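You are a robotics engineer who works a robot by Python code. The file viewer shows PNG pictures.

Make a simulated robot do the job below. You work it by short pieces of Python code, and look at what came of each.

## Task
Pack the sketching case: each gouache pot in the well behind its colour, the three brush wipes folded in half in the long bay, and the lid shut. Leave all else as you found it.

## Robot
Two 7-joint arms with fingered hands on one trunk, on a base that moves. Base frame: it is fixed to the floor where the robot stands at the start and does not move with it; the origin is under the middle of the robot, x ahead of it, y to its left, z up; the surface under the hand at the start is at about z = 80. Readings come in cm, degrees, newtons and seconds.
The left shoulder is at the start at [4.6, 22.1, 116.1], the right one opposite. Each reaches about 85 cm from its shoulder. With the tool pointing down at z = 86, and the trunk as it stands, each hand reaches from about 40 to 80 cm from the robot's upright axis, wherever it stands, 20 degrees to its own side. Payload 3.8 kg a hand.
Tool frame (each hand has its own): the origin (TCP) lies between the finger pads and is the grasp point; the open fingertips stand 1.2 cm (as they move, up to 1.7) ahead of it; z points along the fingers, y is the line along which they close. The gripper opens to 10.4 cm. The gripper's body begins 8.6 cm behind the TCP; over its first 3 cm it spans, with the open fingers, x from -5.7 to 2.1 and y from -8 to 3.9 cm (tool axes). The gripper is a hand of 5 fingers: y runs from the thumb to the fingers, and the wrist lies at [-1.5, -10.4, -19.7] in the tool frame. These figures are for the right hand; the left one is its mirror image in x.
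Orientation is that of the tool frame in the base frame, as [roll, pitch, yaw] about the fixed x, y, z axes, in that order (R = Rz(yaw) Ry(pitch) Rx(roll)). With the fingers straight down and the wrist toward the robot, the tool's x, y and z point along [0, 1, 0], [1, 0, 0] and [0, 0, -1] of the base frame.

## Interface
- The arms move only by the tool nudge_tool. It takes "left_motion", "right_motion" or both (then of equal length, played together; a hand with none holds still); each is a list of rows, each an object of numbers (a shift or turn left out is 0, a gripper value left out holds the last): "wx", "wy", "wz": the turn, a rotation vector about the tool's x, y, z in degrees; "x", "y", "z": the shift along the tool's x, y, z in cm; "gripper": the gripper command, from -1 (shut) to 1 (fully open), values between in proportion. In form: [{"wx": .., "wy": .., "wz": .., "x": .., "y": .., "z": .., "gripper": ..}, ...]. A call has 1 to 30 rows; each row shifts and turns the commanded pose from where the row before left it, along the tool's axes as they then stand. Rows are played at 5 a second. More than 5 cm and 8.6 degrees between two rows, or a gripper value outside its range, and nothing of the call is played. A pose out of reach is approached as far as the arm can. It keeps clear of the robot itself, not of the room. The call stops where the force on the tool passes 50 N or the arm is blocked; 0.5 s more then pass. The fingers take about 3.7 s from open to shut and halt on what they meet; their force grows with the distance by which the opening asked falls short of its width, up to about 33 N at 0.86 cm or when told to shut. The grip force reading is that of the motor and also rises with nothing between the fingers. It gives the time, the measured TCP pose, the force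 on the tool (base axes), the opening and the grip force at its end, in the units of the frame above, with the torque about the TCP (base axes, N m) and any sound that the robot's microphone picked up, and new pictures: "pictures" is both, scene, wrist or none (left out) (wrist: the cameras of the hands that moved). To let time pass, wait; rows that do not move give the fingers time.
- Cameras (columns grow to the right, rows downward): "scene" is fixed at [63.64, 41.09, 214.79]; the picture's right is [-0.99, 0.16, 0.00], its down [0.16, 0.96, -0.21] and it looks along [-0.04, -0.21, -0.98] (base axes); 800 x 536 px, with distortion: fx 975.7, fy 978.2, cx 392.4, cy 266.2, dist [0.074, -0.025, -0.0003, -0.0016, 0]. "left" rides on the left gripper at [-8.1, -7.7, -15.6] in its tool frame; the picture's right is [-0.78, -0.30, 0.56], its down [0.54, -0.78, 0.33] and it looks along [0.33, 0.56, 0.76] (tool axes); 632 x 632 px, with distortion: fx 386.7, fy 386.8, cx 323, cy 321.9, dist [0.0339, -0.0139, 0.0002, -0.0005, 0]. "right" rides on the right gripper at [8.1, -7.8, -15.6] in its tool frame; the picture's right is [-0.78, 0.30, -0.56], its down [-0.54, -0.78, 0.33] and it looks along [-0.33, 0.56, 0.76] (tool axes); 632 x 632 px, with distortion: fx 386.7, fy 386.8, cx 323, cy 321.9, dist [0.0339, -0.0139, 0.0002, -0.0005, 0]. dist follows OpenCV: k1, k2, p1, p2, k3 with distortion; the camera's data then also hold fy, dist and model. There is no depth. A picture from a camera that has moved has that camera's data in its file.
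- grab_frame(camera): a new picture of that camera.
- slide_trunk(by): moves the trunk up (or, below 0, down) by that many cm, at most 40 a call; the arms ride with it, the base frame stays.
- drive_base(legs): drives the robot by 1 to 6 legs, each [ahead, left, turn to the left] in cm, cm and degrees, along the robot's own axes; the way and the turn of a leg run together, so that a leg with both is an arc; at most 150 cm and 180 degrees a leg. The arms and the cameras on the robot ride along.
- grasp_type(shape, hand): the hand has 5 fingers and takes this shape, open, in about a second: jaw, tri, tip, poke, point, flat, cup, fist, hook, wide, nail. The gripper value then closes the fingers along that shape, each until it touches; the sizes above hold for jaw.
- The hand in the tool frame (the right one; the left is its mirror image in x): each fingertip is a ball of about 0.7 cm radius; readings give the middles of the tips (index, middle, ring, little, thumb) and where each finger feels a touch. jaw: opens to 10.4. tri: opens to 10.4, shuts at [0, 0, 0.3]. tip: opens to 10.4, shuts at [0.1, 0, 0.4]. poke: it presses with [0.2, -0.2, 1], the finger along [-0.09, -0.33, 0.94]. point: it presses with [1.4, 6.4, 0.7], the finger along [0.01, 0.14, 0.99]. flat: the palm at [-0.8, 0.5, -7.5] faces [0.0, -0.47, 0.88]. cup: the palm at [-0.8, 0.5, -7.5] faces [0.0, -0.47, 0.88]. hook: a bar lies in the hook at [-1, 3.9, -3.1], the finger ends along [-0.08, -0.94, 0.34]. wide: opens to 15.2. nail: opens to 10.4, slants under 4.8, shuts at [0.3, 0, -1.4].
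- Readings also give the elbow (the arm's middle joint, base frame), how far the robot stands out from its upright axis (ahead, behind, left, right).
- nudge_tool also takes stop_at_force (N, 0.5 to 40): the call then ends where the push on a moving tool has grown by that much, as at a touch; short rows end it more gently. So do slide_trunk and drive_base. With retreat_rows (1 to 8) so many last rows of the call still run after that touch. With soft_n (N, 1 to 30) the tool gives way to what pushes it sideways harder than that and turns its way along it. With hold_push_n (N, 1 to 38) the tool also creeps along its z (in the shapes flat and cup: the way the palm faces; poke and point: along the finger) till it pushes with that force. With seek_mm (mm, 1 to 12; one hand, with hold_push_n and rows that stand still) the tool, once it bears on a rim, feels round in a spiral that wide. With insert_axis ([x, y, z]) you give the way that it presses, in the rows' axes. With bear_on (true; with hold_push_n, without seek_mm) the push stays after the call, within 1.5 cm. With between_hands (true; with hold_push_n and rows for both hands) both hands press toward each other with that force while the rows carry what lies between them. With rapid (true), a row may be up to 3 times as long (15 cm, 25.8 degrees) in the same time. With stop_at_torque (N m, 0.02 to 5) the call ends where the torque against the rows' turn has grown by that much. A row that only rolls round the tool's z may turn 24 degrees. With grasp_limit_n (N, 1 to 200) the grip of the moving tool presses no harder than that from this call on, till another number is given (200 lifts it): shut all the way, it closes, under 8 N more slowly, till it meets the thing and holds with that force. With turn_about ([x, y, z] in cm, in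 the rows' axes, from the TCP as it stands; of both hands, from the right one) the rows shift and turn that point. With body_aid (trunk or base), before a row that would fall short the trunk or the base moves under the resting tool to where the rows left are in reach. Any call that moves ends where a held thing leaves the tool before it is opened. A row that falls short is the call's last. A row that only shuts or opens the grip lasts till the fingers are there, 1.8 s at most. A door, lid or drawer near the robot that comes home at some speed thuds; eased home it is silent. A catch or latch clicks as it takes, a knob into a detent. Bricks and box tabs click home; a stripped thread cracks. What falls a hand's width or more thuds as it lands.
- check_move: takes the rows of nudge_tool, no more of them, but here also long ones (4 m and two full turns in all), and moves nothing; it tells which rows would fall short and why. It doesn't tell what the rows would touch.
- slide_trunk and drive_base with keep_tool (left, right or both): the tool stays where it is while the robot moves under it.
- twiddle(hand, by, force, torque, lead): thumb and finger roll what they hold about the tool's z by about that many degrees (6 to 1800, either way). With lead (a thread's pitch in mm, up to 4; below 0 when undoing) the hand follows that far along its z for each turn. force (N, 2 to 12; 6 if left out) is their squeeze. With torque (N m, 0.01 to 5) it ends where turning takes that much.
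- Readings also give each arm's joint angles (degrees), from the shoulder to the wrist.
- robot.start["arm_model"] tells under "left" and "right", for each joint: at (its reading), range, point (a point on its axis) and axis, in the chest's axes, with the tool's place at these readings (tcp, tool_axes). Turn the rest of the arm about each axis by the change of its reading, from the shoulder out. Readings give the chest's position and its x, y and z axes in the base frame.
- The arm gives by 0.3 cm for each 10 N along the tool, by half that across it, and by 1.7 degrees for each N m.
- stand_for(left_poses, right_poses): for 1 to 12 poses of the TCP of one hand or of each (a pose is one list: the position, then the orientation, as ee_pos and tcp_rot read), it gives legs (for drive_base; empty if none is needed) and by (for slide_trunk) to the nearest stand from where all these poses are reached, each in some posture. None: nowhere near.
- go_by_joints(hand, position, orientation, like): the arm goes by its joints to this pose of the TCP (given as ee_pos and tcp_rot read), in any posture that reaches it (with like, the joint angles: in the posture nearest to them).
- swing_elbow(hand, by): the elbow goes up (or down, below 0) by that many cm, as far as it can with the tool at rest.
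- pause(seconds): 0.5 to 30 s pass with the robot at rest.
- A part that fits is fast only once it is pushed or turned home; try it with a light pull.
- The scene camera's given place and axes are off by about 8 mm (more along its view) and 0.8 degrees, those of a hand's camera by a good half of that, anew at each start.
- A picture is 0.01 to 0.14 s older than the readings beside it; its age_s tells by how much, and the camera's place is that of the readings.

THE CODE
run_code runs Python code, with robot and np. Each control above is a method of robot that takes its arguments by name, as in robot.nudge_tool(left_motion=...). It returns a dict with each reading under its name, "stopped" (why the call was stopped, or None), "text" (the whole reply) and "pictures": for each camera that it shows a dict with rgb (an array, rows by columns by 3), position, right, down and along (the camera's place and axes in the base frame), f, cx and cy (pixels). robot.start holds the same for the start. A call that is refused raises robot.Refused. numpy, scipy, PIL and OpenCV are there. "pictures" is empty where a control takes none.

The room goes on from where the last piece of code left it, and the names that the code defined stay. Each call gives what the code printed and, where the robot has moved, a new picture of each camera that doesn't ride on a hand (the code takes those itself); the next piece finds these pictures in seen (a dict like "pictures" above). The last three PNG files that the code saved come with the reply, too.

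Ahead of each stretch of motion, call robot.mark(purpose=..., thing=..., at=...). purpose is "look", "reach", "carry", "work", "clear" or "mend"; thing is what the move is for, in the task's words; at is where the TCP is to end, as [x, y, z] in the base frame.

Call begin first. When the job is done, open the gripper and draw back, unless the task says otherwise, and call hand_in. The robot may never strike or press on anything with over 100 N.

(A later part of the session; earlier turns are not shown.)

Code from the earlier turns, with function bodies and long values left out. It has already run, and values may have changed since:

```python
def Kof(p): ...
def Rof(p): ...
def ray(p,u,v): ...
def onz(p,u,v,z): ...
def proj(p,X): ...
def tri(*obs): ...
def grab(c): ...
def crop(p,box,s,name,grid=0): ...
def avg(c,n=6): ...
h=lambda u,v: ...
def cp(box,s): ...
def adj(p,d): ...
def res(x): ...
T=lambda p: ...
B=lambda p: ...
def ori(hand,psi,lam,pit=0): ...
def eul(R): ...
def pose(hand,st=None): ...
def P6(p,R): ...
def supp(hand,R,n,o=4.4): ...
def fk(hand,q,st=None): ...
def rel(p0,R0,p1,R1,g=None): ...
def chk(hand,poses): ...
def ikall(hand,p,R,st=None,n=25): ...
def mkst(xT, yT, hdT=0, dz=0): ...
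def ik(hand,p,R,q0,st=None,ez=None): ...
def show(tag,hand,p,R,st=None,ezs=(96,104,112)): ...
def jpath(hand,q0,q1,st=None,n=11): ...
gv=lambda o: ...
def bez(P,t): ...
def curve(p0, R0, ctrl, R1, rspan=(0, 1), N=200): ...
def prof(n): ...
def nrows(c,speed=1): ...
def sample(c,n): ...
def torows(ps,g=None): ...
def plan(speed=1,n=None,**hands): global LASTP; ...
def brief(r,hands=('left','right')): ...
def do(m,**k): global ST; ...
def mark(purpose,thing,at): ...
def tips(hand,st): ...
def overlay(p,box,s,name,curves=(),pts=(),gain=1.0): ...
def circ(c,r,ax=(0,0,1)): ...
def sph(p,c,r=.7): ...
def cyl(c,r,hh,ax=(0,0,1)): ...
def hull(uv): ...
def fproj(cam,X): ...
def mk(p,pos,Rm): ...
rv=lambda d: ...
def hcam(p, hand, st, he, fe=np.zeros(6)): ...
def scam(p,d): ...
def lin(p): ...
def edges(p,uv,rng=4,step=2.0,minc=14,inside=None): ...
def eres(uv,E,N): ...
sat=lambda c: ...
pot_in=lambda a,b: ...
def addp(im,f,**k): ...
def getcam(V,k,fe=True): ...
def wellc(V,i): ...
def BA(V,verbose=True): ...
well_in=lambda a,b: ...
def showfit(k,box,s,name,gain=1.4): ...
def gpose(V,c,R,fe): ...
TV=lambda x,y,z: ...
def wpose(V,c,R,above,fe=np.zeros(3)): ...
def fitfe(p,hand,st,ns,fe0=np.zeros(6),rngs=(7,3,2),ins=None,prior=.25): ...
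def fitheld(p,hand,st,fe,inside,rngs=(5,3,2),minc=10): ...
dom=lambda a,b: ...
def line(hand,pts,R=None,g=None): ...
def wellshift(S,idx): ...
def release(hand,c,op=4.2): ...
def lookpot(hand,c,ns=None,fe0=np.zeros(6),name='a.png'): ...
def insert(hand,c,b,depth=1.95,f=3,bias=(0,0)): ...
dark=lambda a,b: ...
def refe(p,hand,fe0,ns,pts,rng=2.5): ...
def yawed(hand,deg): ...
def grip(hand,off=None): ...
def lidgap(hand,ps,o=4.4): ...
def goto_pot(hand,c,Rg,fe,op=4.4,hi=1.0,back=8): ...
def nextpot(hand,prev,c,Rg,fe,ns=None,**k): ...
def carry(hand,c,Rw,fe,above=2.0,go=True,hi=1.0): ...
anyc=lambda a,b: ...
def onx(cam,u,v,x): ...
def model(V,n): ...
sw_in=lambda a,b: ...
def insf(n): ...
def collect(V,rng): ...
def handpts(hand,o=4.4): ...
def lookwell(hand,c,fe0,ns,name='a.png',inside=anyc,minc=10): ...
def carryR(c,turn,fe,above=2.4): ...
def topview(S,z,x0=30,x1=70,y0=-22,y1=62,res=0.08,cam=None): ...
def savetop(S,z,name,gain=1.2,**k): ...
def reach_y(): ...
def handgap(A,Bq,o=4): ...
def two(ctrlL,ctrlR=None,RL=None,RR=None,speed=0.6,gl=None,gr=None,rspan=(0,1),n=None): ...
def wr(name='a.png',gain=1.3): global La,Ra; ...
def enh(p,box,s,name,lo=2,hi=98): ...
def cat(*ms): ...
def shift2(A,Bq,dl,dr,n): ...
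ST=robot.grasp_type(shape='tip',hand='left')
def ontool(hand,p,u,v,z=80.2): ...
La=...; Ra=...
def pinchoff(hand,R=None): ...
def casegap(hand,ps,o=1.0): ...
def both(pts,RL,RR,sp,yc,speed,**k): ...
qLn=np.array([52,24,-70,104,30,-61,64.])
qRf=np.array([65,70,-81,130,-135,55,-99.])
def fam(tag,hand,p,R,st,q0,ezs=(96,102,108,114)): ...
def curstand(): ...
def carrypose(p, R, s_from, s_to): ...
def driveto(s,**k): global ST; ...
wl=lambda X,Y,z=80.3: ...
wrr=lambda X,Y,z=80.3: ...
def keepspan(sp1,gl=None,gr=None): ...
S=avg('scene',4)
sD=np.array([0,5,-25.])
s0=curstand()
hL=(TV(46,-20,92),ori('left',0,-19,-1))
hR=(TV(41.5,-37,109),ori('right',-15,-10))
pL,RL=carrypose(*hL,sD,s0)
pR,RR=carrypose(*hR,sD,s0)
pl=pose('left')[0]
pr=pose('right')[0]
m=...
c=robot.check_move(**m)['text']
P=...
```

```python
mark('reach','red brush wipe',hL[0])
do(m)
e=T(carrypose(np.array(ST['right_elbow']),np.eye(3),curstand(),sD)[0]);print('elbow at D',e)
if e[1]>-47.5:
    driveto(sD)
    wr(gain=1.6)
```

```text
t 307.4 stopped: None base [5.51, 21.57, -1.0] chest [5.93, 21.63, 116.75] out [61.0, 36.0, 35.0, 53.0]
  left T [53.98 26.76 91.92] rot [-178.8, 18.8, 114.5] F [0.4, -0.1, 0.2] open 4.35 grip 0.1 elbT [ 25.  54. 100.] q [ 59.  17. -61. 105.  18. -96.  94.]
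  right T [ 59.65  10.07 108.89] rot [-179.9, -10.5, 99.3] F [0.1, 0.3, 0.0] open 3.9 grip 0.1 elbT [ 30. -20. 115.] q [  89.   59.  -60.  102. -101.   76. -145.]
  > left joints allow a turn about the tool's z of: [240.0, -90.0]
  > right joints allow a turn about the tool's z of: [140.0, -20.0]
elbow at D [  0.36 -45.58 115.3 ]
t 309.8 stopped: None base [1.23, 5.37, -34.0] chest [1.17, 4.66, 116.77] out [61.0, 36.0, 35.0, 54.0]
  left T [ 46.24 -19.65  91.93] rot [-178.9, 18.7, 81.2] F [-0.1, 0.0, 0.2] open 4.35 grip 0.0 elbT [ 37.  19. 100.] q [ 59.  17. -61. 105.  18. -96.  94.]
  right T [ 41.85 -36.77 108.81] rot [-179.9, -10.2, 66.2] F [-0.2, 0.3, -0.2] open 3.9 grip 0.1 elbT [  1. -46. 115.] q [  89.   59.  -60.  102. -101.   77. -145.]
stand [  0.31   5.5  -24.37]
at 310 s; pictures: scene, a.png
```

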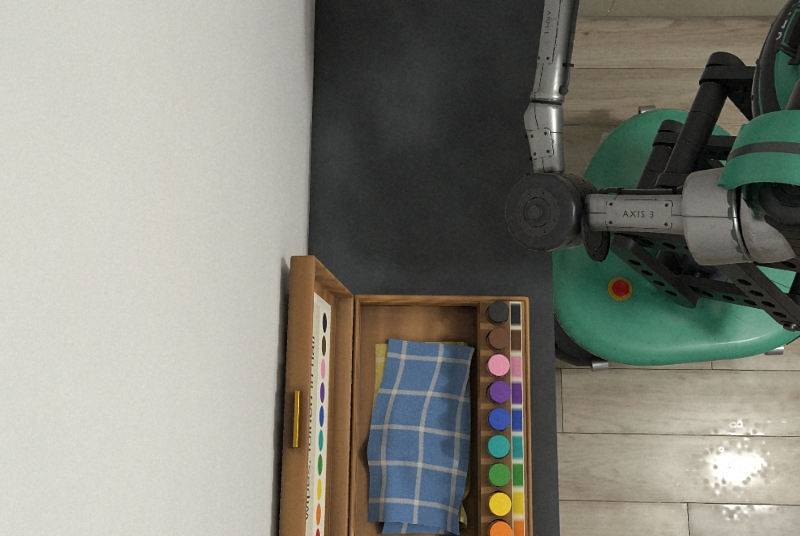

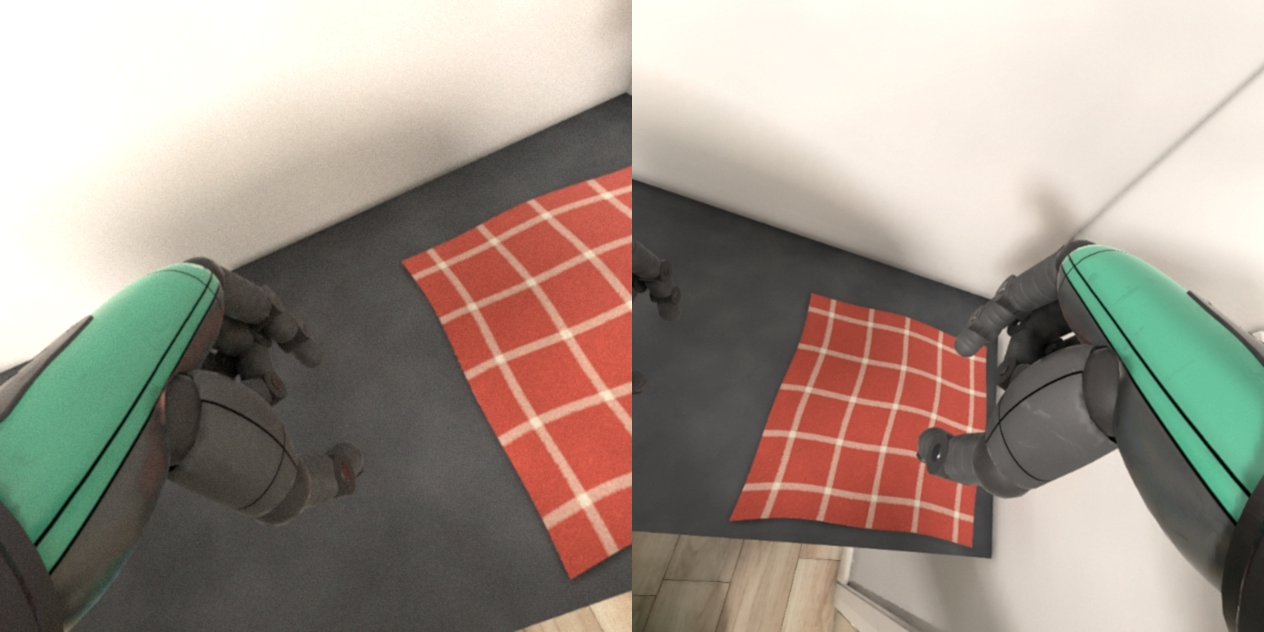

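```python
W=lambda hd,u,v,z=80.3:(ontool(hd,La if hd=='left' else Ra,u,v,z)+T(pose(hd)[0])).round(2)
for nm,q in dict(A1=(443,265),B1=(472,305),C1=(501,358),D1=(536,423),E1=(585,499),C2=(566,334),Cl=(467,374),far=(402,263),near=(571,578)).items(): print(nm,W('left',*q))
for nm,q in dict(C1=(177,390),C5=(341,428),wallnear=(360,557),wall2=(362,345)).items(): print(nm,W('right',*q))
c=W('left',501,358)
goal=TV(c[0]+0.1,c[1]-0.1,81.8)
m=plan(speed=0.6,left=dict(ctrl=[TV(47.5,-25,86.5),goal+[0,0,3.5],goal],R=ori('left',-2,-19,-1.2)))
print(len(m['left_motion']),handgap(LASTP['left'],[pose('right')]*len(LASTP['left']),4))
print(robot.check_move(**m)['text'][:300])
```

```text
A1 [ 58.51 -31.93  80.2 ]
B1 [ 53.75 -32.11  80.2 ]
C1 [ 48.73 -31.72  80.2 ]
D1 [ 43.67 -31.28  80.2 ]
E1 [ 38.73 -31.27  80.2 ]
C2 [ 48.58 -36.63  80.2 ]
Cl [ 48.57 -28.94  80.2 ]
far [ 60.52 -28.9   80.2 ]
near [ 35.48 -28.19  80.2 ]
C1 [ 48.78 -31.41  80.37]
C5 [ 48.11 -52.01  80.37]
wallnear [ 34.24 -55.22  80.37]
wall2 [ 60.75 -54.75  80.37]
8 3.1
every row is in reach
left fingertips at the last pose, as now bent (base frame): [[45.6, -40.0, 81.4], [42.9, -37.1, 86.0], [42.8, -35.3, 86.2], [42.9, -34.0, 86.5], [40.0, -39.2, 81.6]]
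at 310 s; pictures: scene
```

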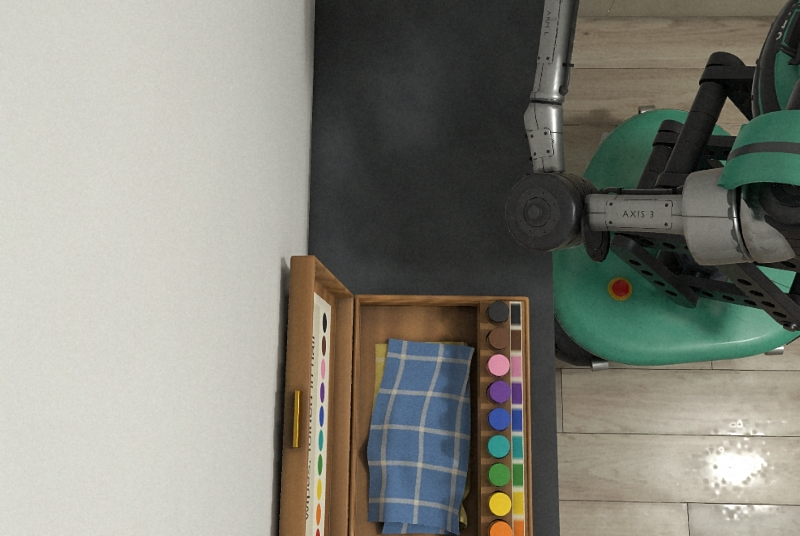

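```python
def share(hd):
    R=pose(hd)[1];F=R.T@np.array(ST[hd+'_force']);M=R.T@np.array(ST[hd+'_torque'])
    return round(float((M[0]*100+1.05*F[1])/F[2]),2),F.round(1),M.round(2)
goal=TV(48.7,-31.65,81.8)
m=plan(speed=0.6,left=dict(ctrl=[TV(47.5,-25,86.5),goal+[0,0,3.5],goal],R=ori('left',-2,-19,-1.2)))
mark('reach','red brush wipe',goal-[0,0,0.5])
do(m)
print(ST['left_torque'])
do({'left_motion':[{}]*5},hold_push_n=14)
print(share('left'),[T(t).round(2) for t in tips('left',ST)[[0,4]]])
wr(gain=1.5)
```

```text
t 312.0 stopped: None base [1.24, 5.38, -34.0] chest [1.21, 4.74, 116.81] out [65.0, 36.0, 32.0, 53.0]
  left T [ 48.76 -31.61  81.83] rot [-178.5, 19.2, 82.7] F [0.2, 0.1, 0.2] open 4.35 grip 0.1 elbT [ 34.   9. 102.] q [ 66.  -4. -74.  62.  18. -74. 101.]
  > left joints allow a turn about the tool's z of: [70.0, -30.0]
[-0.02, 0.04, -0.02]
t 313.4 stopped: None base [1.24, 5.38, -33.9] chest [1.12, 4.92, 116.83] out [65.0, 36.0, 32.0, 53.0]
  left T [ 48.83 -31.87  81.19] rot [-179.5, 19.3, 82.7] F [0.6, 4.8, 13.5] open 4.22 grip 0.0 elbT [ 34.   8. 102.] q [ 66.  -5. -75.  60.  16. -72. 101.]
  > left_mean force: [0.81, 3.01, 8.49]
  > left_touch: [[0.62, 2.78, 1.15], -, -, -, -]
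  > right_mean force: [0.33, 0.23, -0.25]
  > left joints allow a turn about the tool's z of: [70.0, -30.0]
(2.27, array([  0.1,  -0.1, -14.3]), array([-0.32,  0.09, -0.01])) [array([ 51.46, -31.8 ,  80.8 ]), array([ 45.99, -32.08,  80.89])]
at 313 s; pictures: scene, a.png
```

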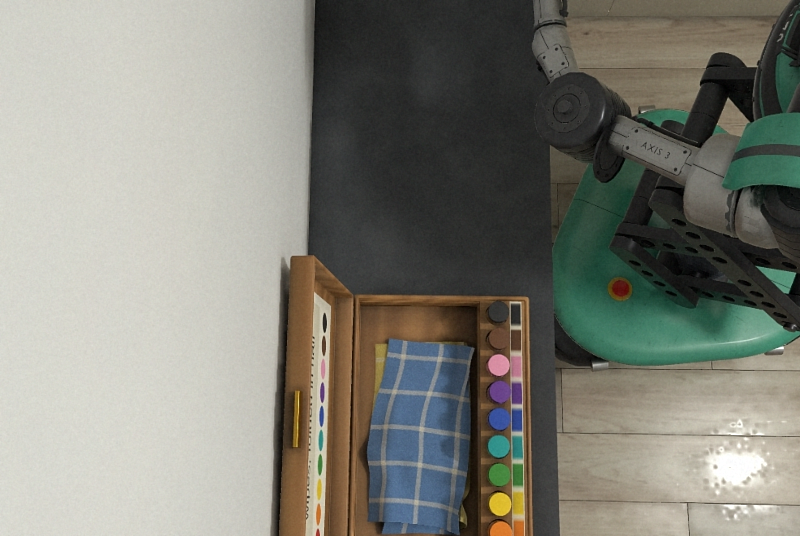

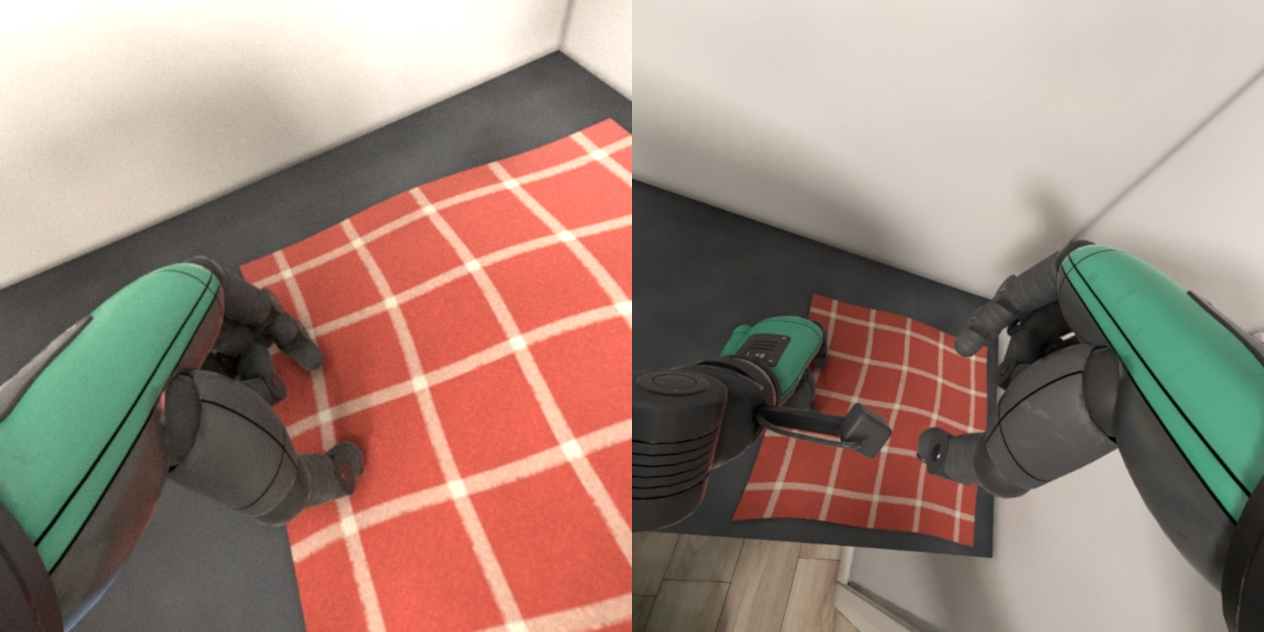

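```python
do({'left_motion':[{'gripper':-1}]},hold_push_n=14,grasp_limit_n=15)
tp=np.array(ST['left_fingertips']);print(tp[[0,4]],np.linalg.norm(tp[0]-tp[4]))
wr(gain=1.4)
overlay(La,(230,230,560,632),3,'b.png',gain=1.3)
```

```text
t 315.9 stopped: None base [1.24, 5.37, -34.0] chest [1.2, 4.83, 116.8] out [64.0, 36.0, 32.0, 53.0]
  left T [ 49.05 -31.93  81.21] rot [-179.5, 19.4, 82.6] F [1.0, 3.0, 12.0] open 0.0 grip 6.3 elbT [ 34.   8. 102.] q [ 66.  -5. -75.  60.  16. -72. 101.]
  > left joints allow a turn about the tool's z of: [70.0, -30.0]
[[-0.21  0.8   0.46]
 [-0.01 -0.08  0.26]] 0.9243376006633075
at 316 s; pictures: scene, a.png, b.png
```

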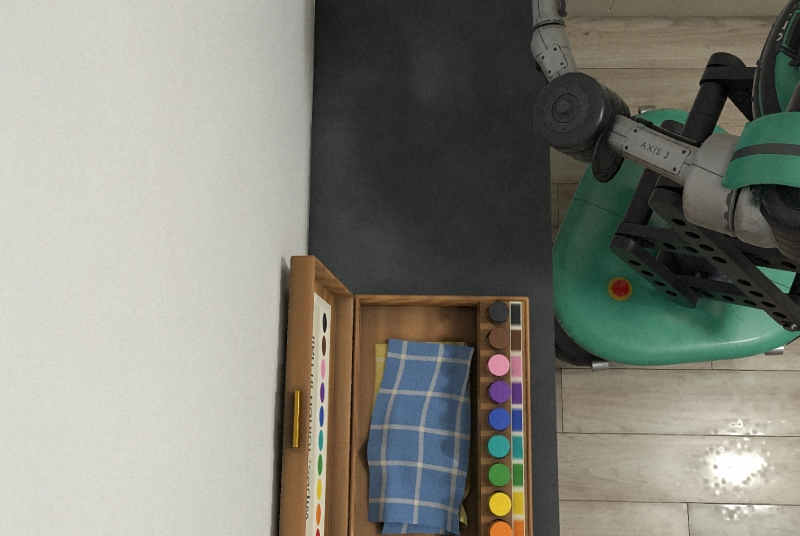

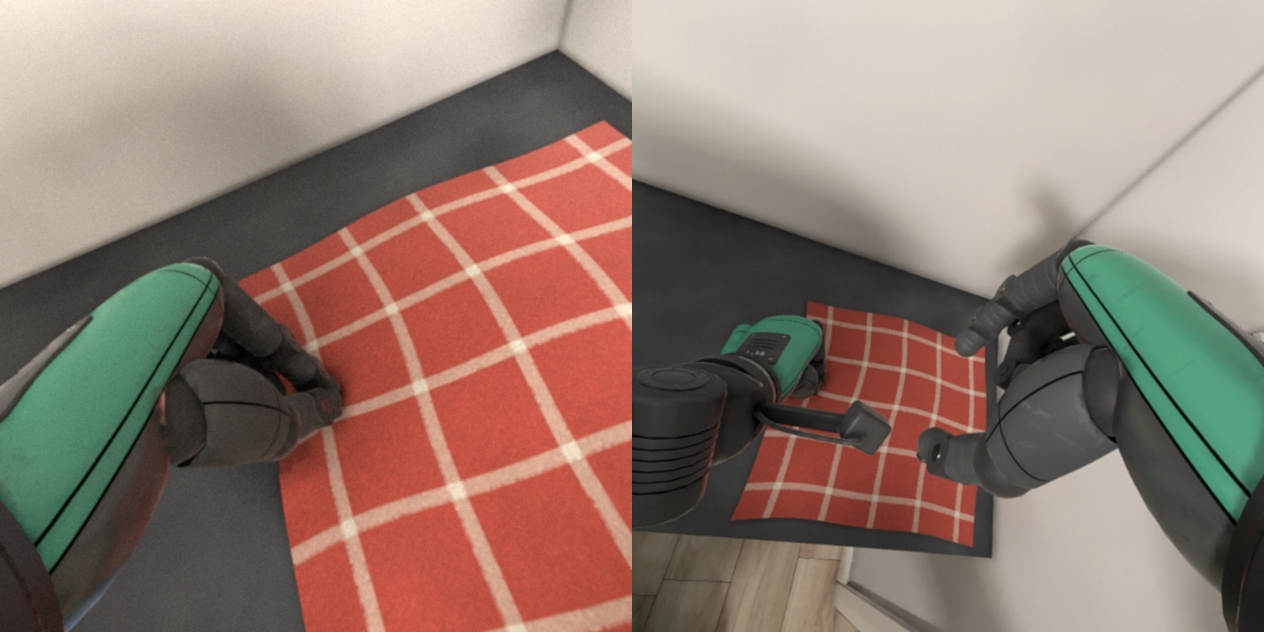

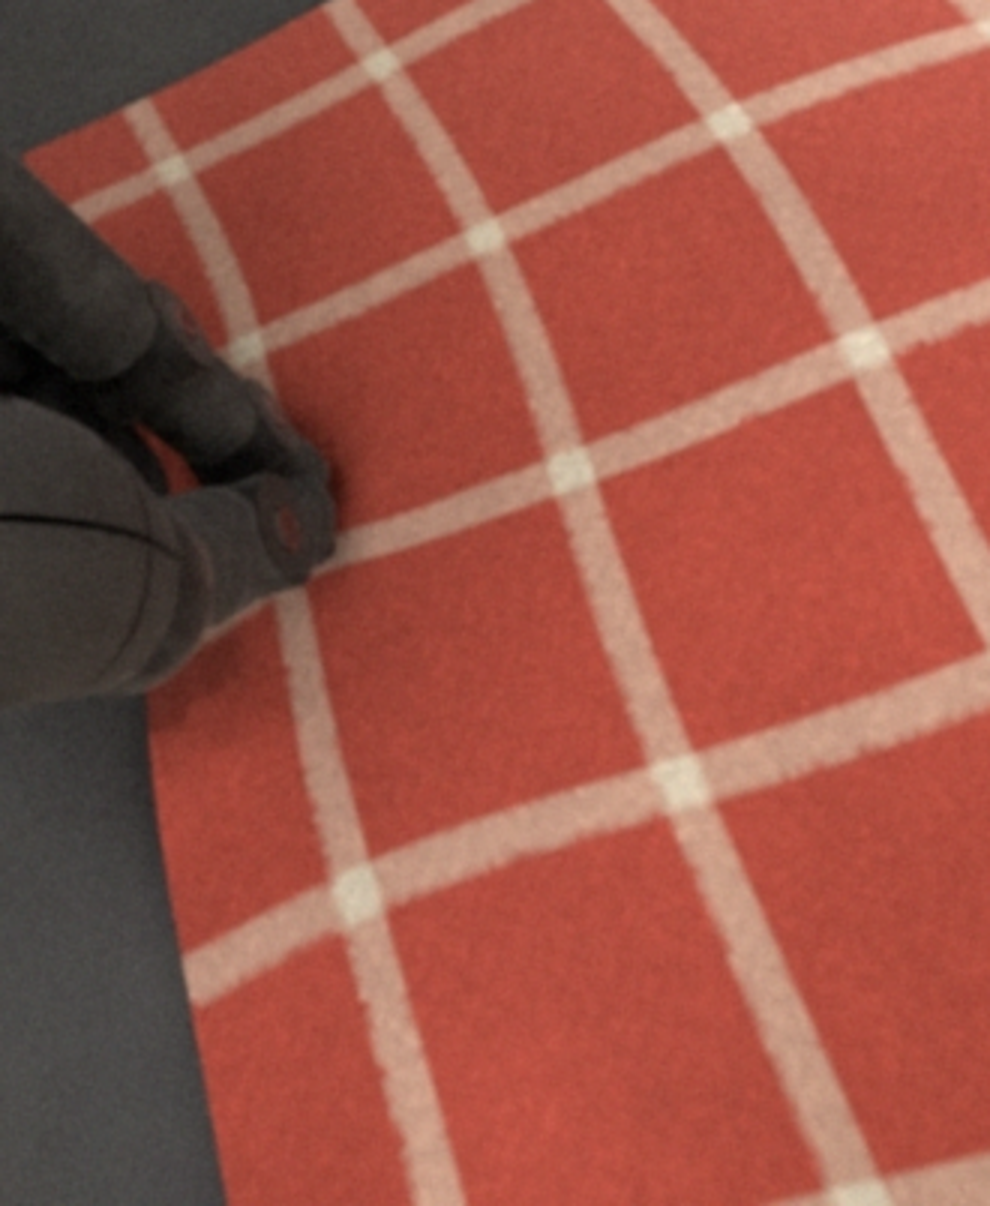

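```python
p0=pose('left')[0]
m=plan(n=20,left=dict(ctrl=[TV(49.0,-5.0,p0[2])]))
c=robot.check_move(**m)['text'];print(c[:30],max(abs(r['x']) for r in m['left_motion']))
mark('work','red brush wipe',TV(49,-5,81.2))
do(m,hold_push_n=7)
wr(gain=1.4)
```

```text
every row is in reach
left fin 1.4025066049495887
t 320.6 stopped: None base [1.24, 5.38, -33.9] chest [0.99, 4.72, 116.81] out [60.0, 36.0, 48.0, 54.0]
  left T [48.68 -6.19 81.09] rot [-179.7, 20.6, 82.3] F [-1.4, -10.1, 22.9] open 0.0 grip 14.5 elbT [ 35.  35. 100.] q [ 48.  46. -67. 118.  16. -74. 102.]
  > left_touch: [[0.09, 0.51, 0.84], -, -, -, -]
  > left joints allow a turn about the tool's z of: [70.0, -90.0]
at 321 s; pictures: scene, a.png
```

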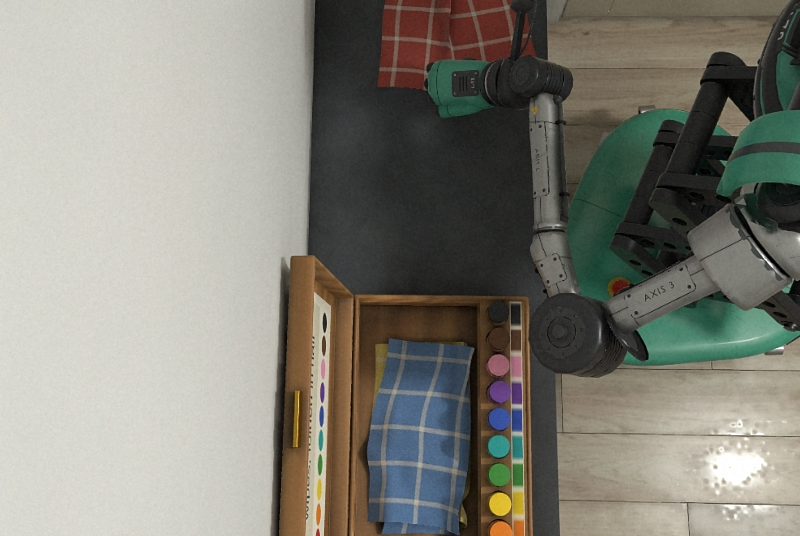

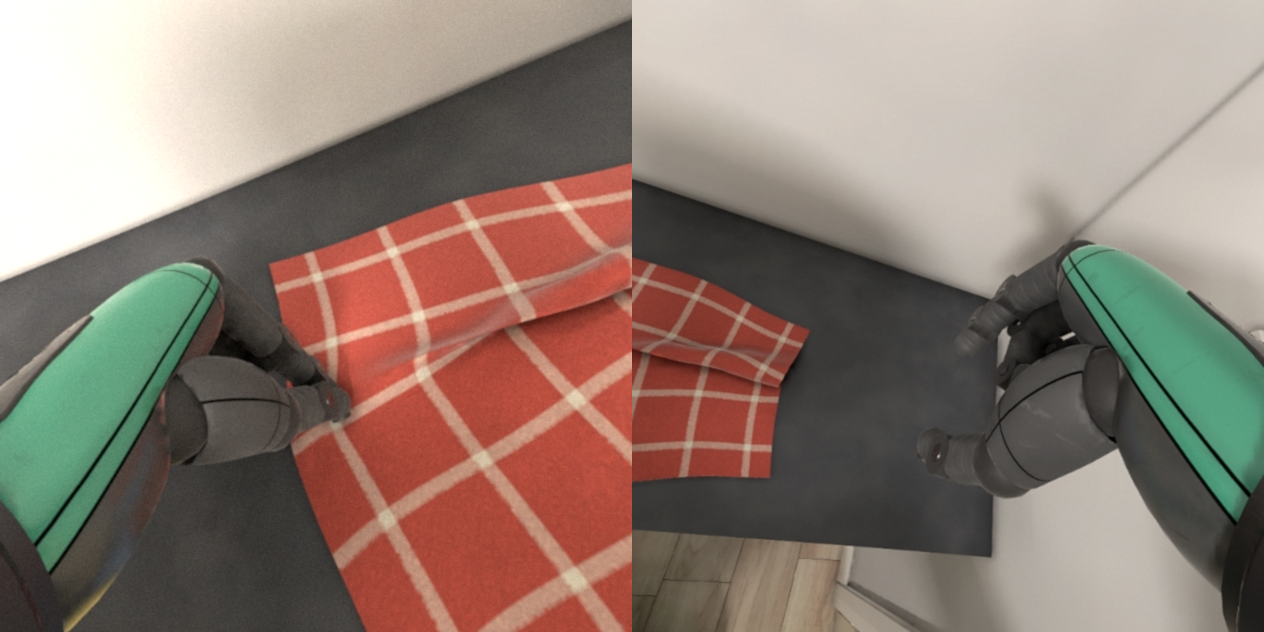

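```python
Ra=avg('right',8);La=avg('left',8)
overlay(Ra,(0,240,200,500),5,'b.png',gain=1.5)
overlay(La,(250,150,632,632),2.6,'d.png',gain=1.4)
S=avg('scene',4)
savetop(S,80.3,'c.png',x0=30,x1=66,y0=-22,y1=10,res=0.04,gain=1.5)
```

```text
at 321 s; pictures: b.png, d.png, c.png
```

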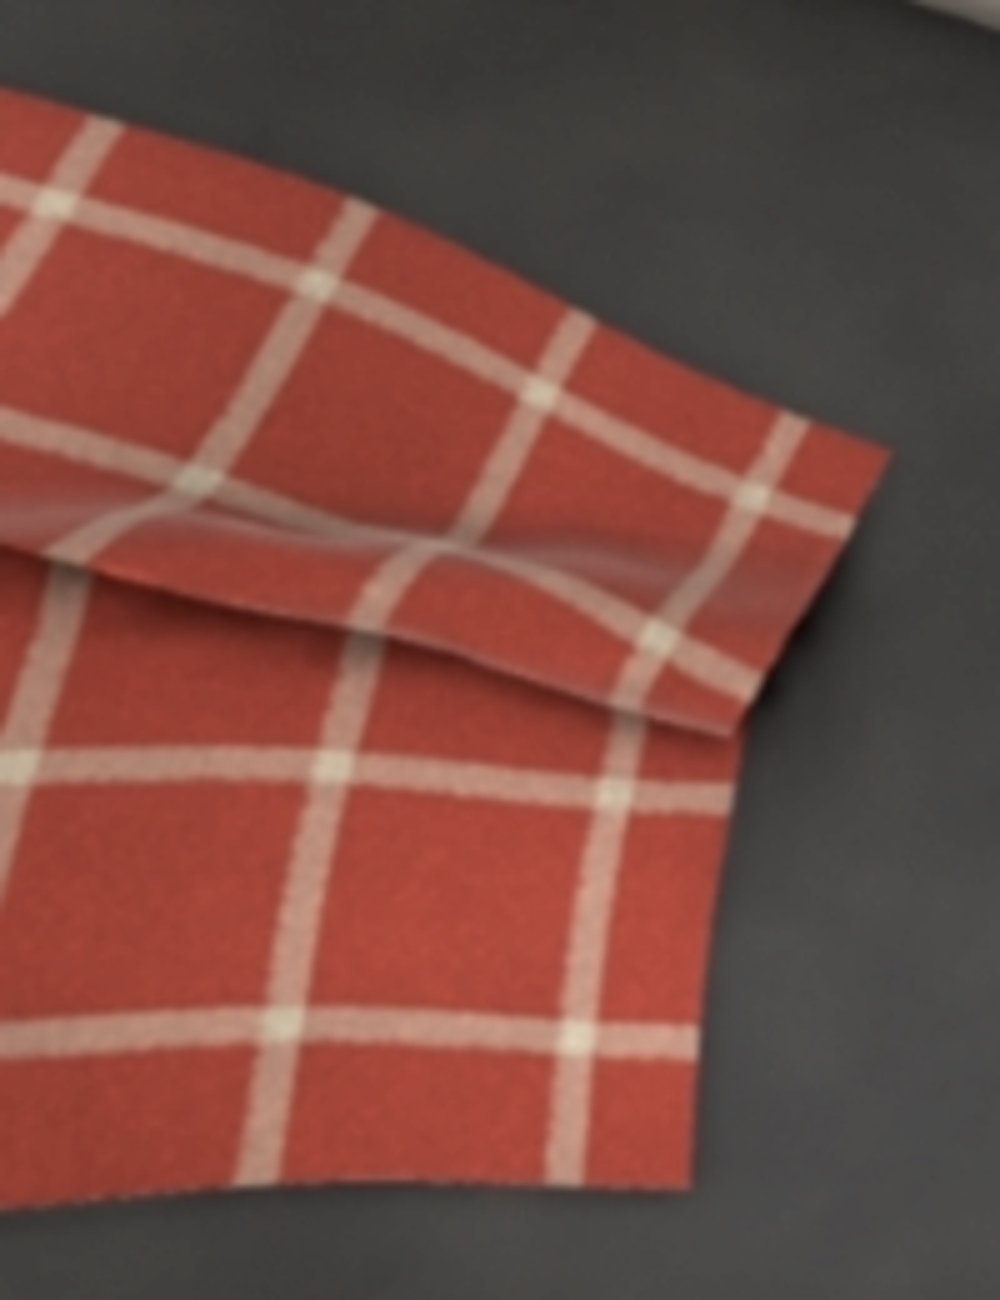

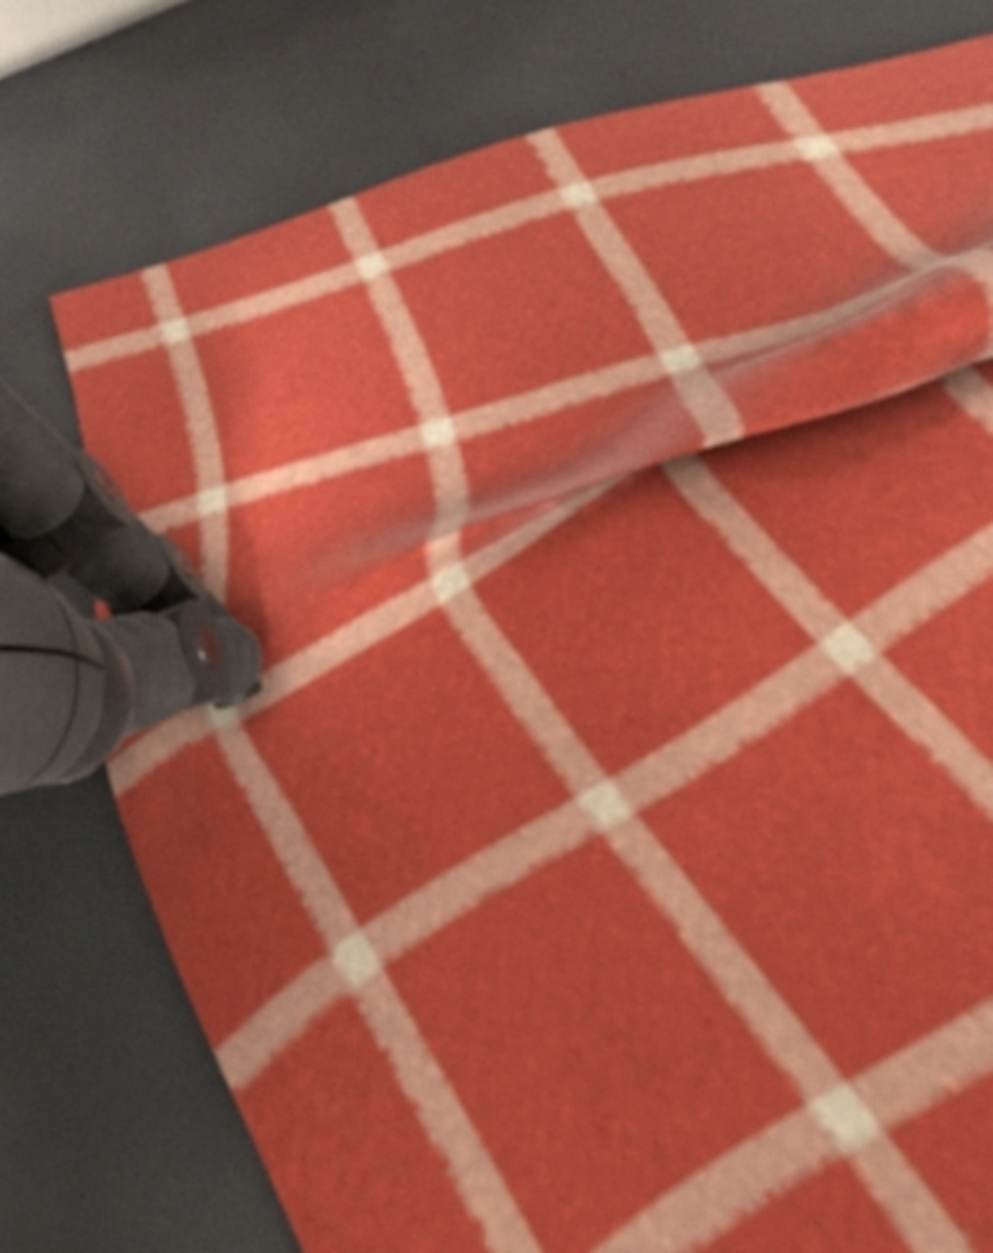

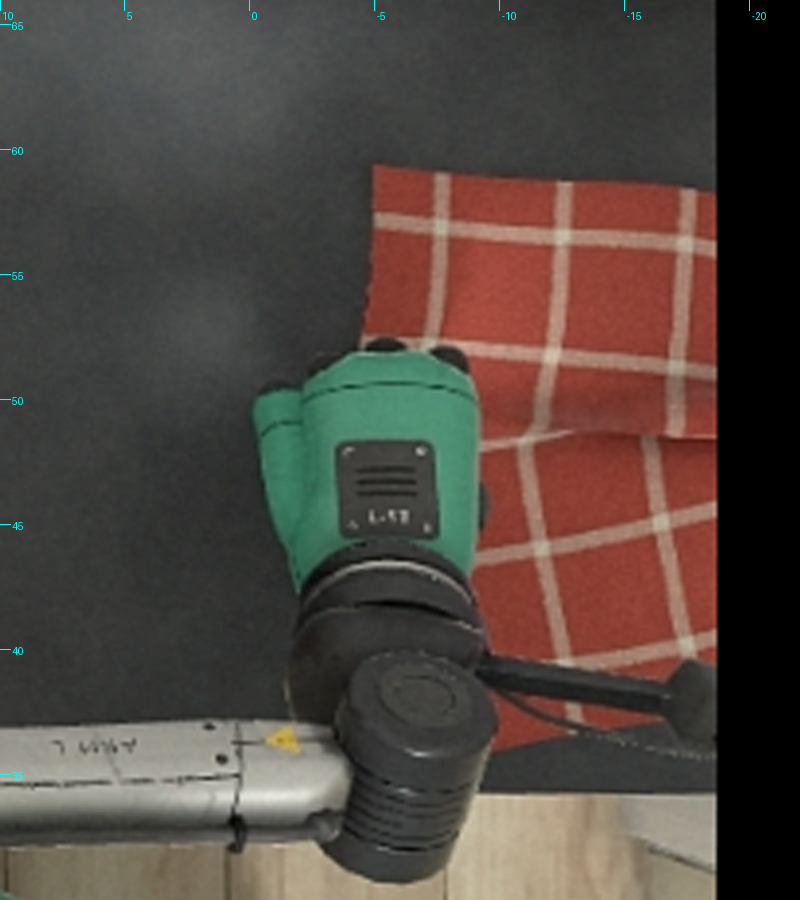

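```python
fR=cp((0,240),5)
for nm,q in dict(A5=(752,497),A4=(540,393),B5=(657,636),D5=(614,795),E5=(575,1038),far=(890,454),near=(692,1189),tip=(735,738)).items(): print(nm,W('right',*fR(*q)))
a5=W('right',*fR(752,497));a4=W('right',*fR(540,393))
tgt=0.7*a5+0.3*a4
RR=ori('right',0,-15,-10)
itip=RR@np.array(ST['right_fingertips'][0])
goal=TV(tgt[0]+0.2,tgt[1],81.5)-itip
m=plan(speed=0.7,right=dict(ctrl=[TV(48,-33,100),goal+[0,0,8],goal],R=RR))
print(T(goal),len(m['right_motion']),handgap([pose('left')]*len(LASTP['right']),LASTP['right'],4))
print(robot.check_move(**m)['text'][:300])
q=np.array(ST['right_joint angles'])
for p,R in LASTP['right'][::2]:
    q,e=ik('right',p,R,q);print(q.round(0),T(fk('right',q)[2][3]).round(0))
```

```text
A5 [ 53.91 -27.09  80.37]
A4 [ 55.17 -22.3   80.37]
B5 [ 50.25 -26.17  80.37]
D5 [ 46.72 -26.4   80.37]
E5 [ 41.92 -27.18  80.37]
far [ 55.78 -29.66  80.37]
near [ 39.47 -30.07  80.37]
tip [ 48.38 -28.3   80.37]
[ 51.79 -25.92  82.46] 12 8.0
every row is in reach
right fingertips at the last pose, as now bent (base frame): [[49.5, -34.5, 81.5], [46.9, -36.3, 86.7], [46.4, -38.0, 87.1], [46.1, -39.2, 87.4], [44.0, -33.7, 82.6]]
[  89.   59.  -61.  102. -102.   77. -145.] [  1. -46. 115.]
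[  87.   56.  -62.  100. -103.   75. -146.] [  2. -45. 114.]
[  84.   50.  -65.   95. -105.   71. -147.] [  5. -44. 113.]
[  81.   44.  -68.   90. -107.   67. -149.] [  8. -43. 111.]
[  78.   37.  -71.   83. -107.   63. -152.] [ 10. -41. 109.]
[  74.   32.  -72.   75. -107.   59. -157.] [ 12. -39. 107.]
[  72.   29.  -73.   70. -106.   57. -162.] [ 12. -38. 106.]
at 321 s; pictures: scene
```

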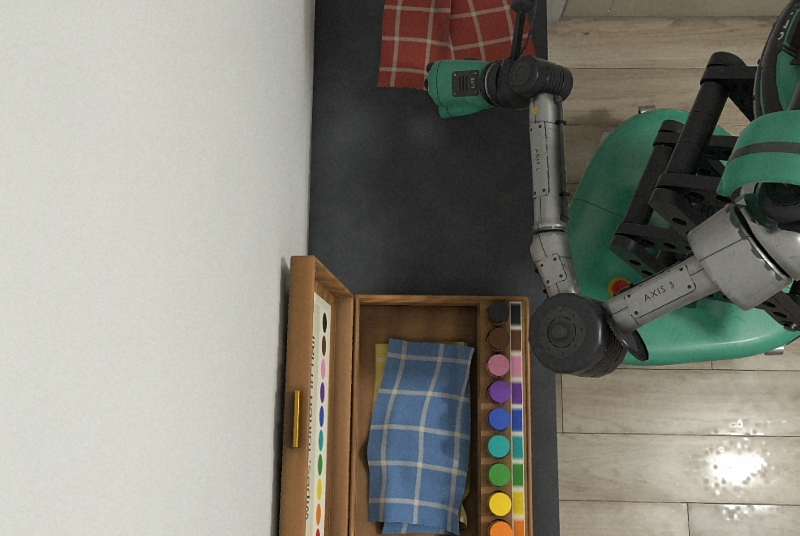

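```python
RR=ori('right',-14,-15,-13)
itip=RR@np.array(ST['right_fingertips'][0])
goal=TV(tgt[0]+0.1,tgt[1],81.4)-itip
m=plan(speed=0.7,right=dict(ctrl=[TV(48,-33,100),goal+[0,0,8],goal],R=RR))
dragv=TV(7.2,2.8,0)
md={'right_motion':torows([(goal,RR)]*3+[(goal+dragv*i/9,RR) for i in range(1,10)])}
c=robot.check_move(**cat(m,md))['text'];print(c[:300])
if c.startswith('every row'):
    mark('mend','red brush wipe',goal)
    do(m)
    print([T(t).round(2) for t in tips('right',ST)[[0,4]]])
    mark('mend','red brush wipe',goal+dragv)
    do(md,hold_push_n=6)
    wr(gain=1.4)
```

```text
every row is in reach
right fingertips at the last pose, as now bent (base frame): [[57.0, -32.9, 81.3], [54.2, -34.2, 86.7], [53.3, -35.7, 87.1], [52.8, -36.8, 87.4], [51.9, -30.8, 82.8]]
t 324.3 stopped: None base [1.24, 5.37, -34.0] chest [1.0, 4.74, 116.81] out [66.0, 36.0, 48.0, 41.0]
  right T [ 51.9  -25.27  82.42] rot [-166.7, -14.7, 63.2] F [0.1, -0.6, -0.3] open 3.9 grip 0.1 elbT [ 13. -38. 106.] q [  73.   29.  -75.   74. -114.   59. -141.]
  > right joints allow a turn about the tool's z of: [80.0, -20.0]
[array([ 54.53, -25.64,  81.33]), array([ 49.1 , -24.46,  82.84])]
t 327.0 stopped: None base [1.24, 5.37, -34.0] chest [0.85, 4.76, 116.81] out [72.0, 36.0, 48.0, 32.0]
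  right T [ 58.84 -22.25  82.  ] rot [-166.8, -14.7, 63.1] F [-6.0, -0.7, 8.7] open 4.03 grip 0.1 elbT [ 19. -30. 107.] q [  76.   10.  -75.   46. -111.   57. -150.]
  > right joints allow a turn about the tool's z of: [40.0, -10.0]
at 327 s; pictures: scene, a.png
```

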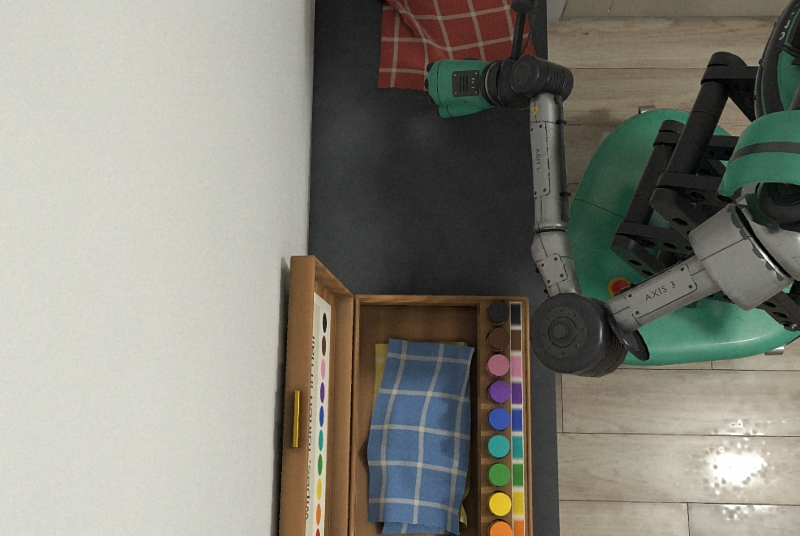

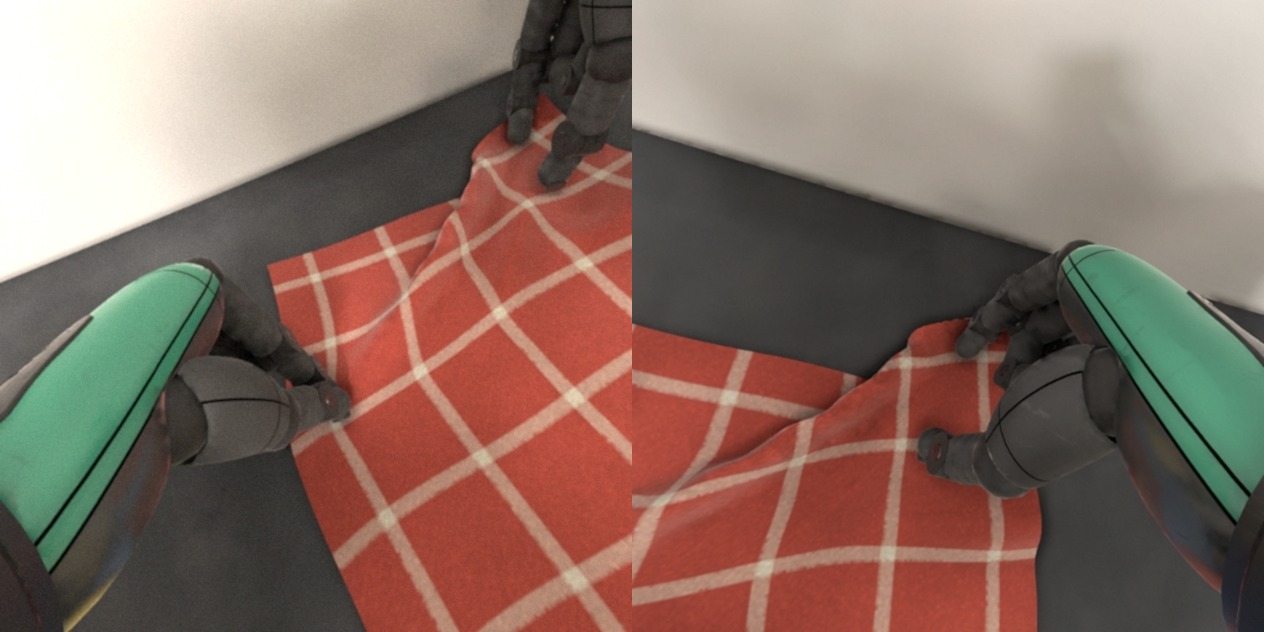

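```python
for nm,q in dict(C5=(362,555),C4=(255,553),C3=(132,568),Cr=(405,552),B4=(272,444),A5=(352,356)).items(): print(nm,W('right',*q))
for nm,q in dict(C1=(337,425),C2=(422,371),C3=(501,313),C4=(585,264),D1=(387,520),B1=(331,343),Cl=(295,448)).items(): print(nm,W('left',*q))
```

```text
C5 [ 51.53 -25.72  80.37]
C4 [ 51.23 -20.61  80.37]
C3 [ 50.34 -15.7   80.37]
Cr [ 51.84 -27.97  80.37]
B4 [ 55.87 -20.51  80.37]
A5 [ 61.05 -24.06  80.37]
C1 [47.61 -6.42 80.2 ]
C2 [ 48.69 -11.32  80.2 ]
C3 [ 50.13 -16.21  80.2 ]
C4 [ 51.05 -21.16  80.2 ]
D1 [43.02 -7.25 80.2 ]
B1 [52.09 -7.46 80.2 ]
Cl [47.27 -4.09 80.2 ]
at 327 s; pictures: none, as the robot has not moved
```

```python
pl,Rl=pose('left');pr,Rr=pose('right')
offL=TV(0.3,1.05,-0.8);offR=TV(0.2,-0.1,-0.4)
gL=TV(47.75,-6.9,82.4);gR=TV(51.45,-25.3,82.4)
RL=ori('left',-2,-19,-0.6);RR=ori('right',-3,-17,0)
m=plan(n=8,left=dict(ctrl=[pl+[0,0,2.5],gL+[0,0,2.0],gL],R=RL,rspan=(0.3,1)),right=dict(ctrl=[pr+[0,0,4.5],gR+[0,0,4],gR],R=RR,rspan=(0.2,1)))
A,Bq=LASTP['left'],LASTP['right']
A[0]=(pl+offL,Rl);Bq[0]=(pr+offR,Rr)
m={'left_motion':torows(A,[None,None,None]+[gv(4.2)]*5),'right_motion':torows(Bq)}
print(handgap(A,Bq,4));c=robot.check_move(**m)['text'];print(c[:30])
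for a,b in zip(A,Bq): print(T(a[0]).round(1),T(b[0]).round(1))
if c.startswith('every row'):
    mark('reach','red brush wipe',gL)
    do(m)
    for hd in ('left','right'): print([T(t).round(2) for t in tips(hd,ST)[[0,4]]])
    wr(gain=1.4)
```

```text
5.5
every row is in reach
left fin
[49.  -5.1 80.3] [ 59.  -22.3  81.6]
[48.7 -6.1 81.3] [ 58.8 -22.3  82.7]
[48.6 -6.2 81.8] [ 58.3 -22.5  83.9]
[48.6 -6.2 82.4] [ 56.9 -23.1  85. ]
[48.4 -6.3 83. ] [ 55.2 -23.7  85.4]
[48.1 -6.6 83.5] [ 53.5 -24.4  85.1]
[47.8 -6.9 83.1] [ 52.1 -25.   84.2]
[47.8 -6.9 82.6] [ 51.5 -25.3  83. ]
[47.8 -6.9 82.4] [ 51.4 -25.3  82.4]
t 329.9 stopped: None base [1.24, 5.38, -34.0] chest [1.21, 4.78, 116.79] out [65.0, 36.0, 47.0, 45.0]
  left T [47.52 -7.34 81.82] rot [-178.3, 17.8, 83.1] F [0.3, -0.1, 0.1] open 4.0 grip 0.0 elbT [ 35.  33. 100.] q [ 49.  42. -67. 117.  18. -81. 101.]
  right T [ 51.42 -25.05  82.41] rot [-179.5, -16.9, 77.1] F [0.7, -0.3, 0.2] open 4.25 grip 0.0 elbT [  9. -40. 105.] q [  68.   36.  -74.   82. -114.   45. -151.]
  > left joints allow a turn about the tool's z of: [70.0, -90.0]
  > right joints allow a turn about the tool's z of: [120.0, -10.0]
[array([50.26, -7.37, 81.31]), array([44.65, -7.47, 81.62])]
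[array([ 54.36, -25.09,  82.02]), array([ 48.49, -24.76,  82.2 ])]
at 330 s; pictures: scene, a.png
```

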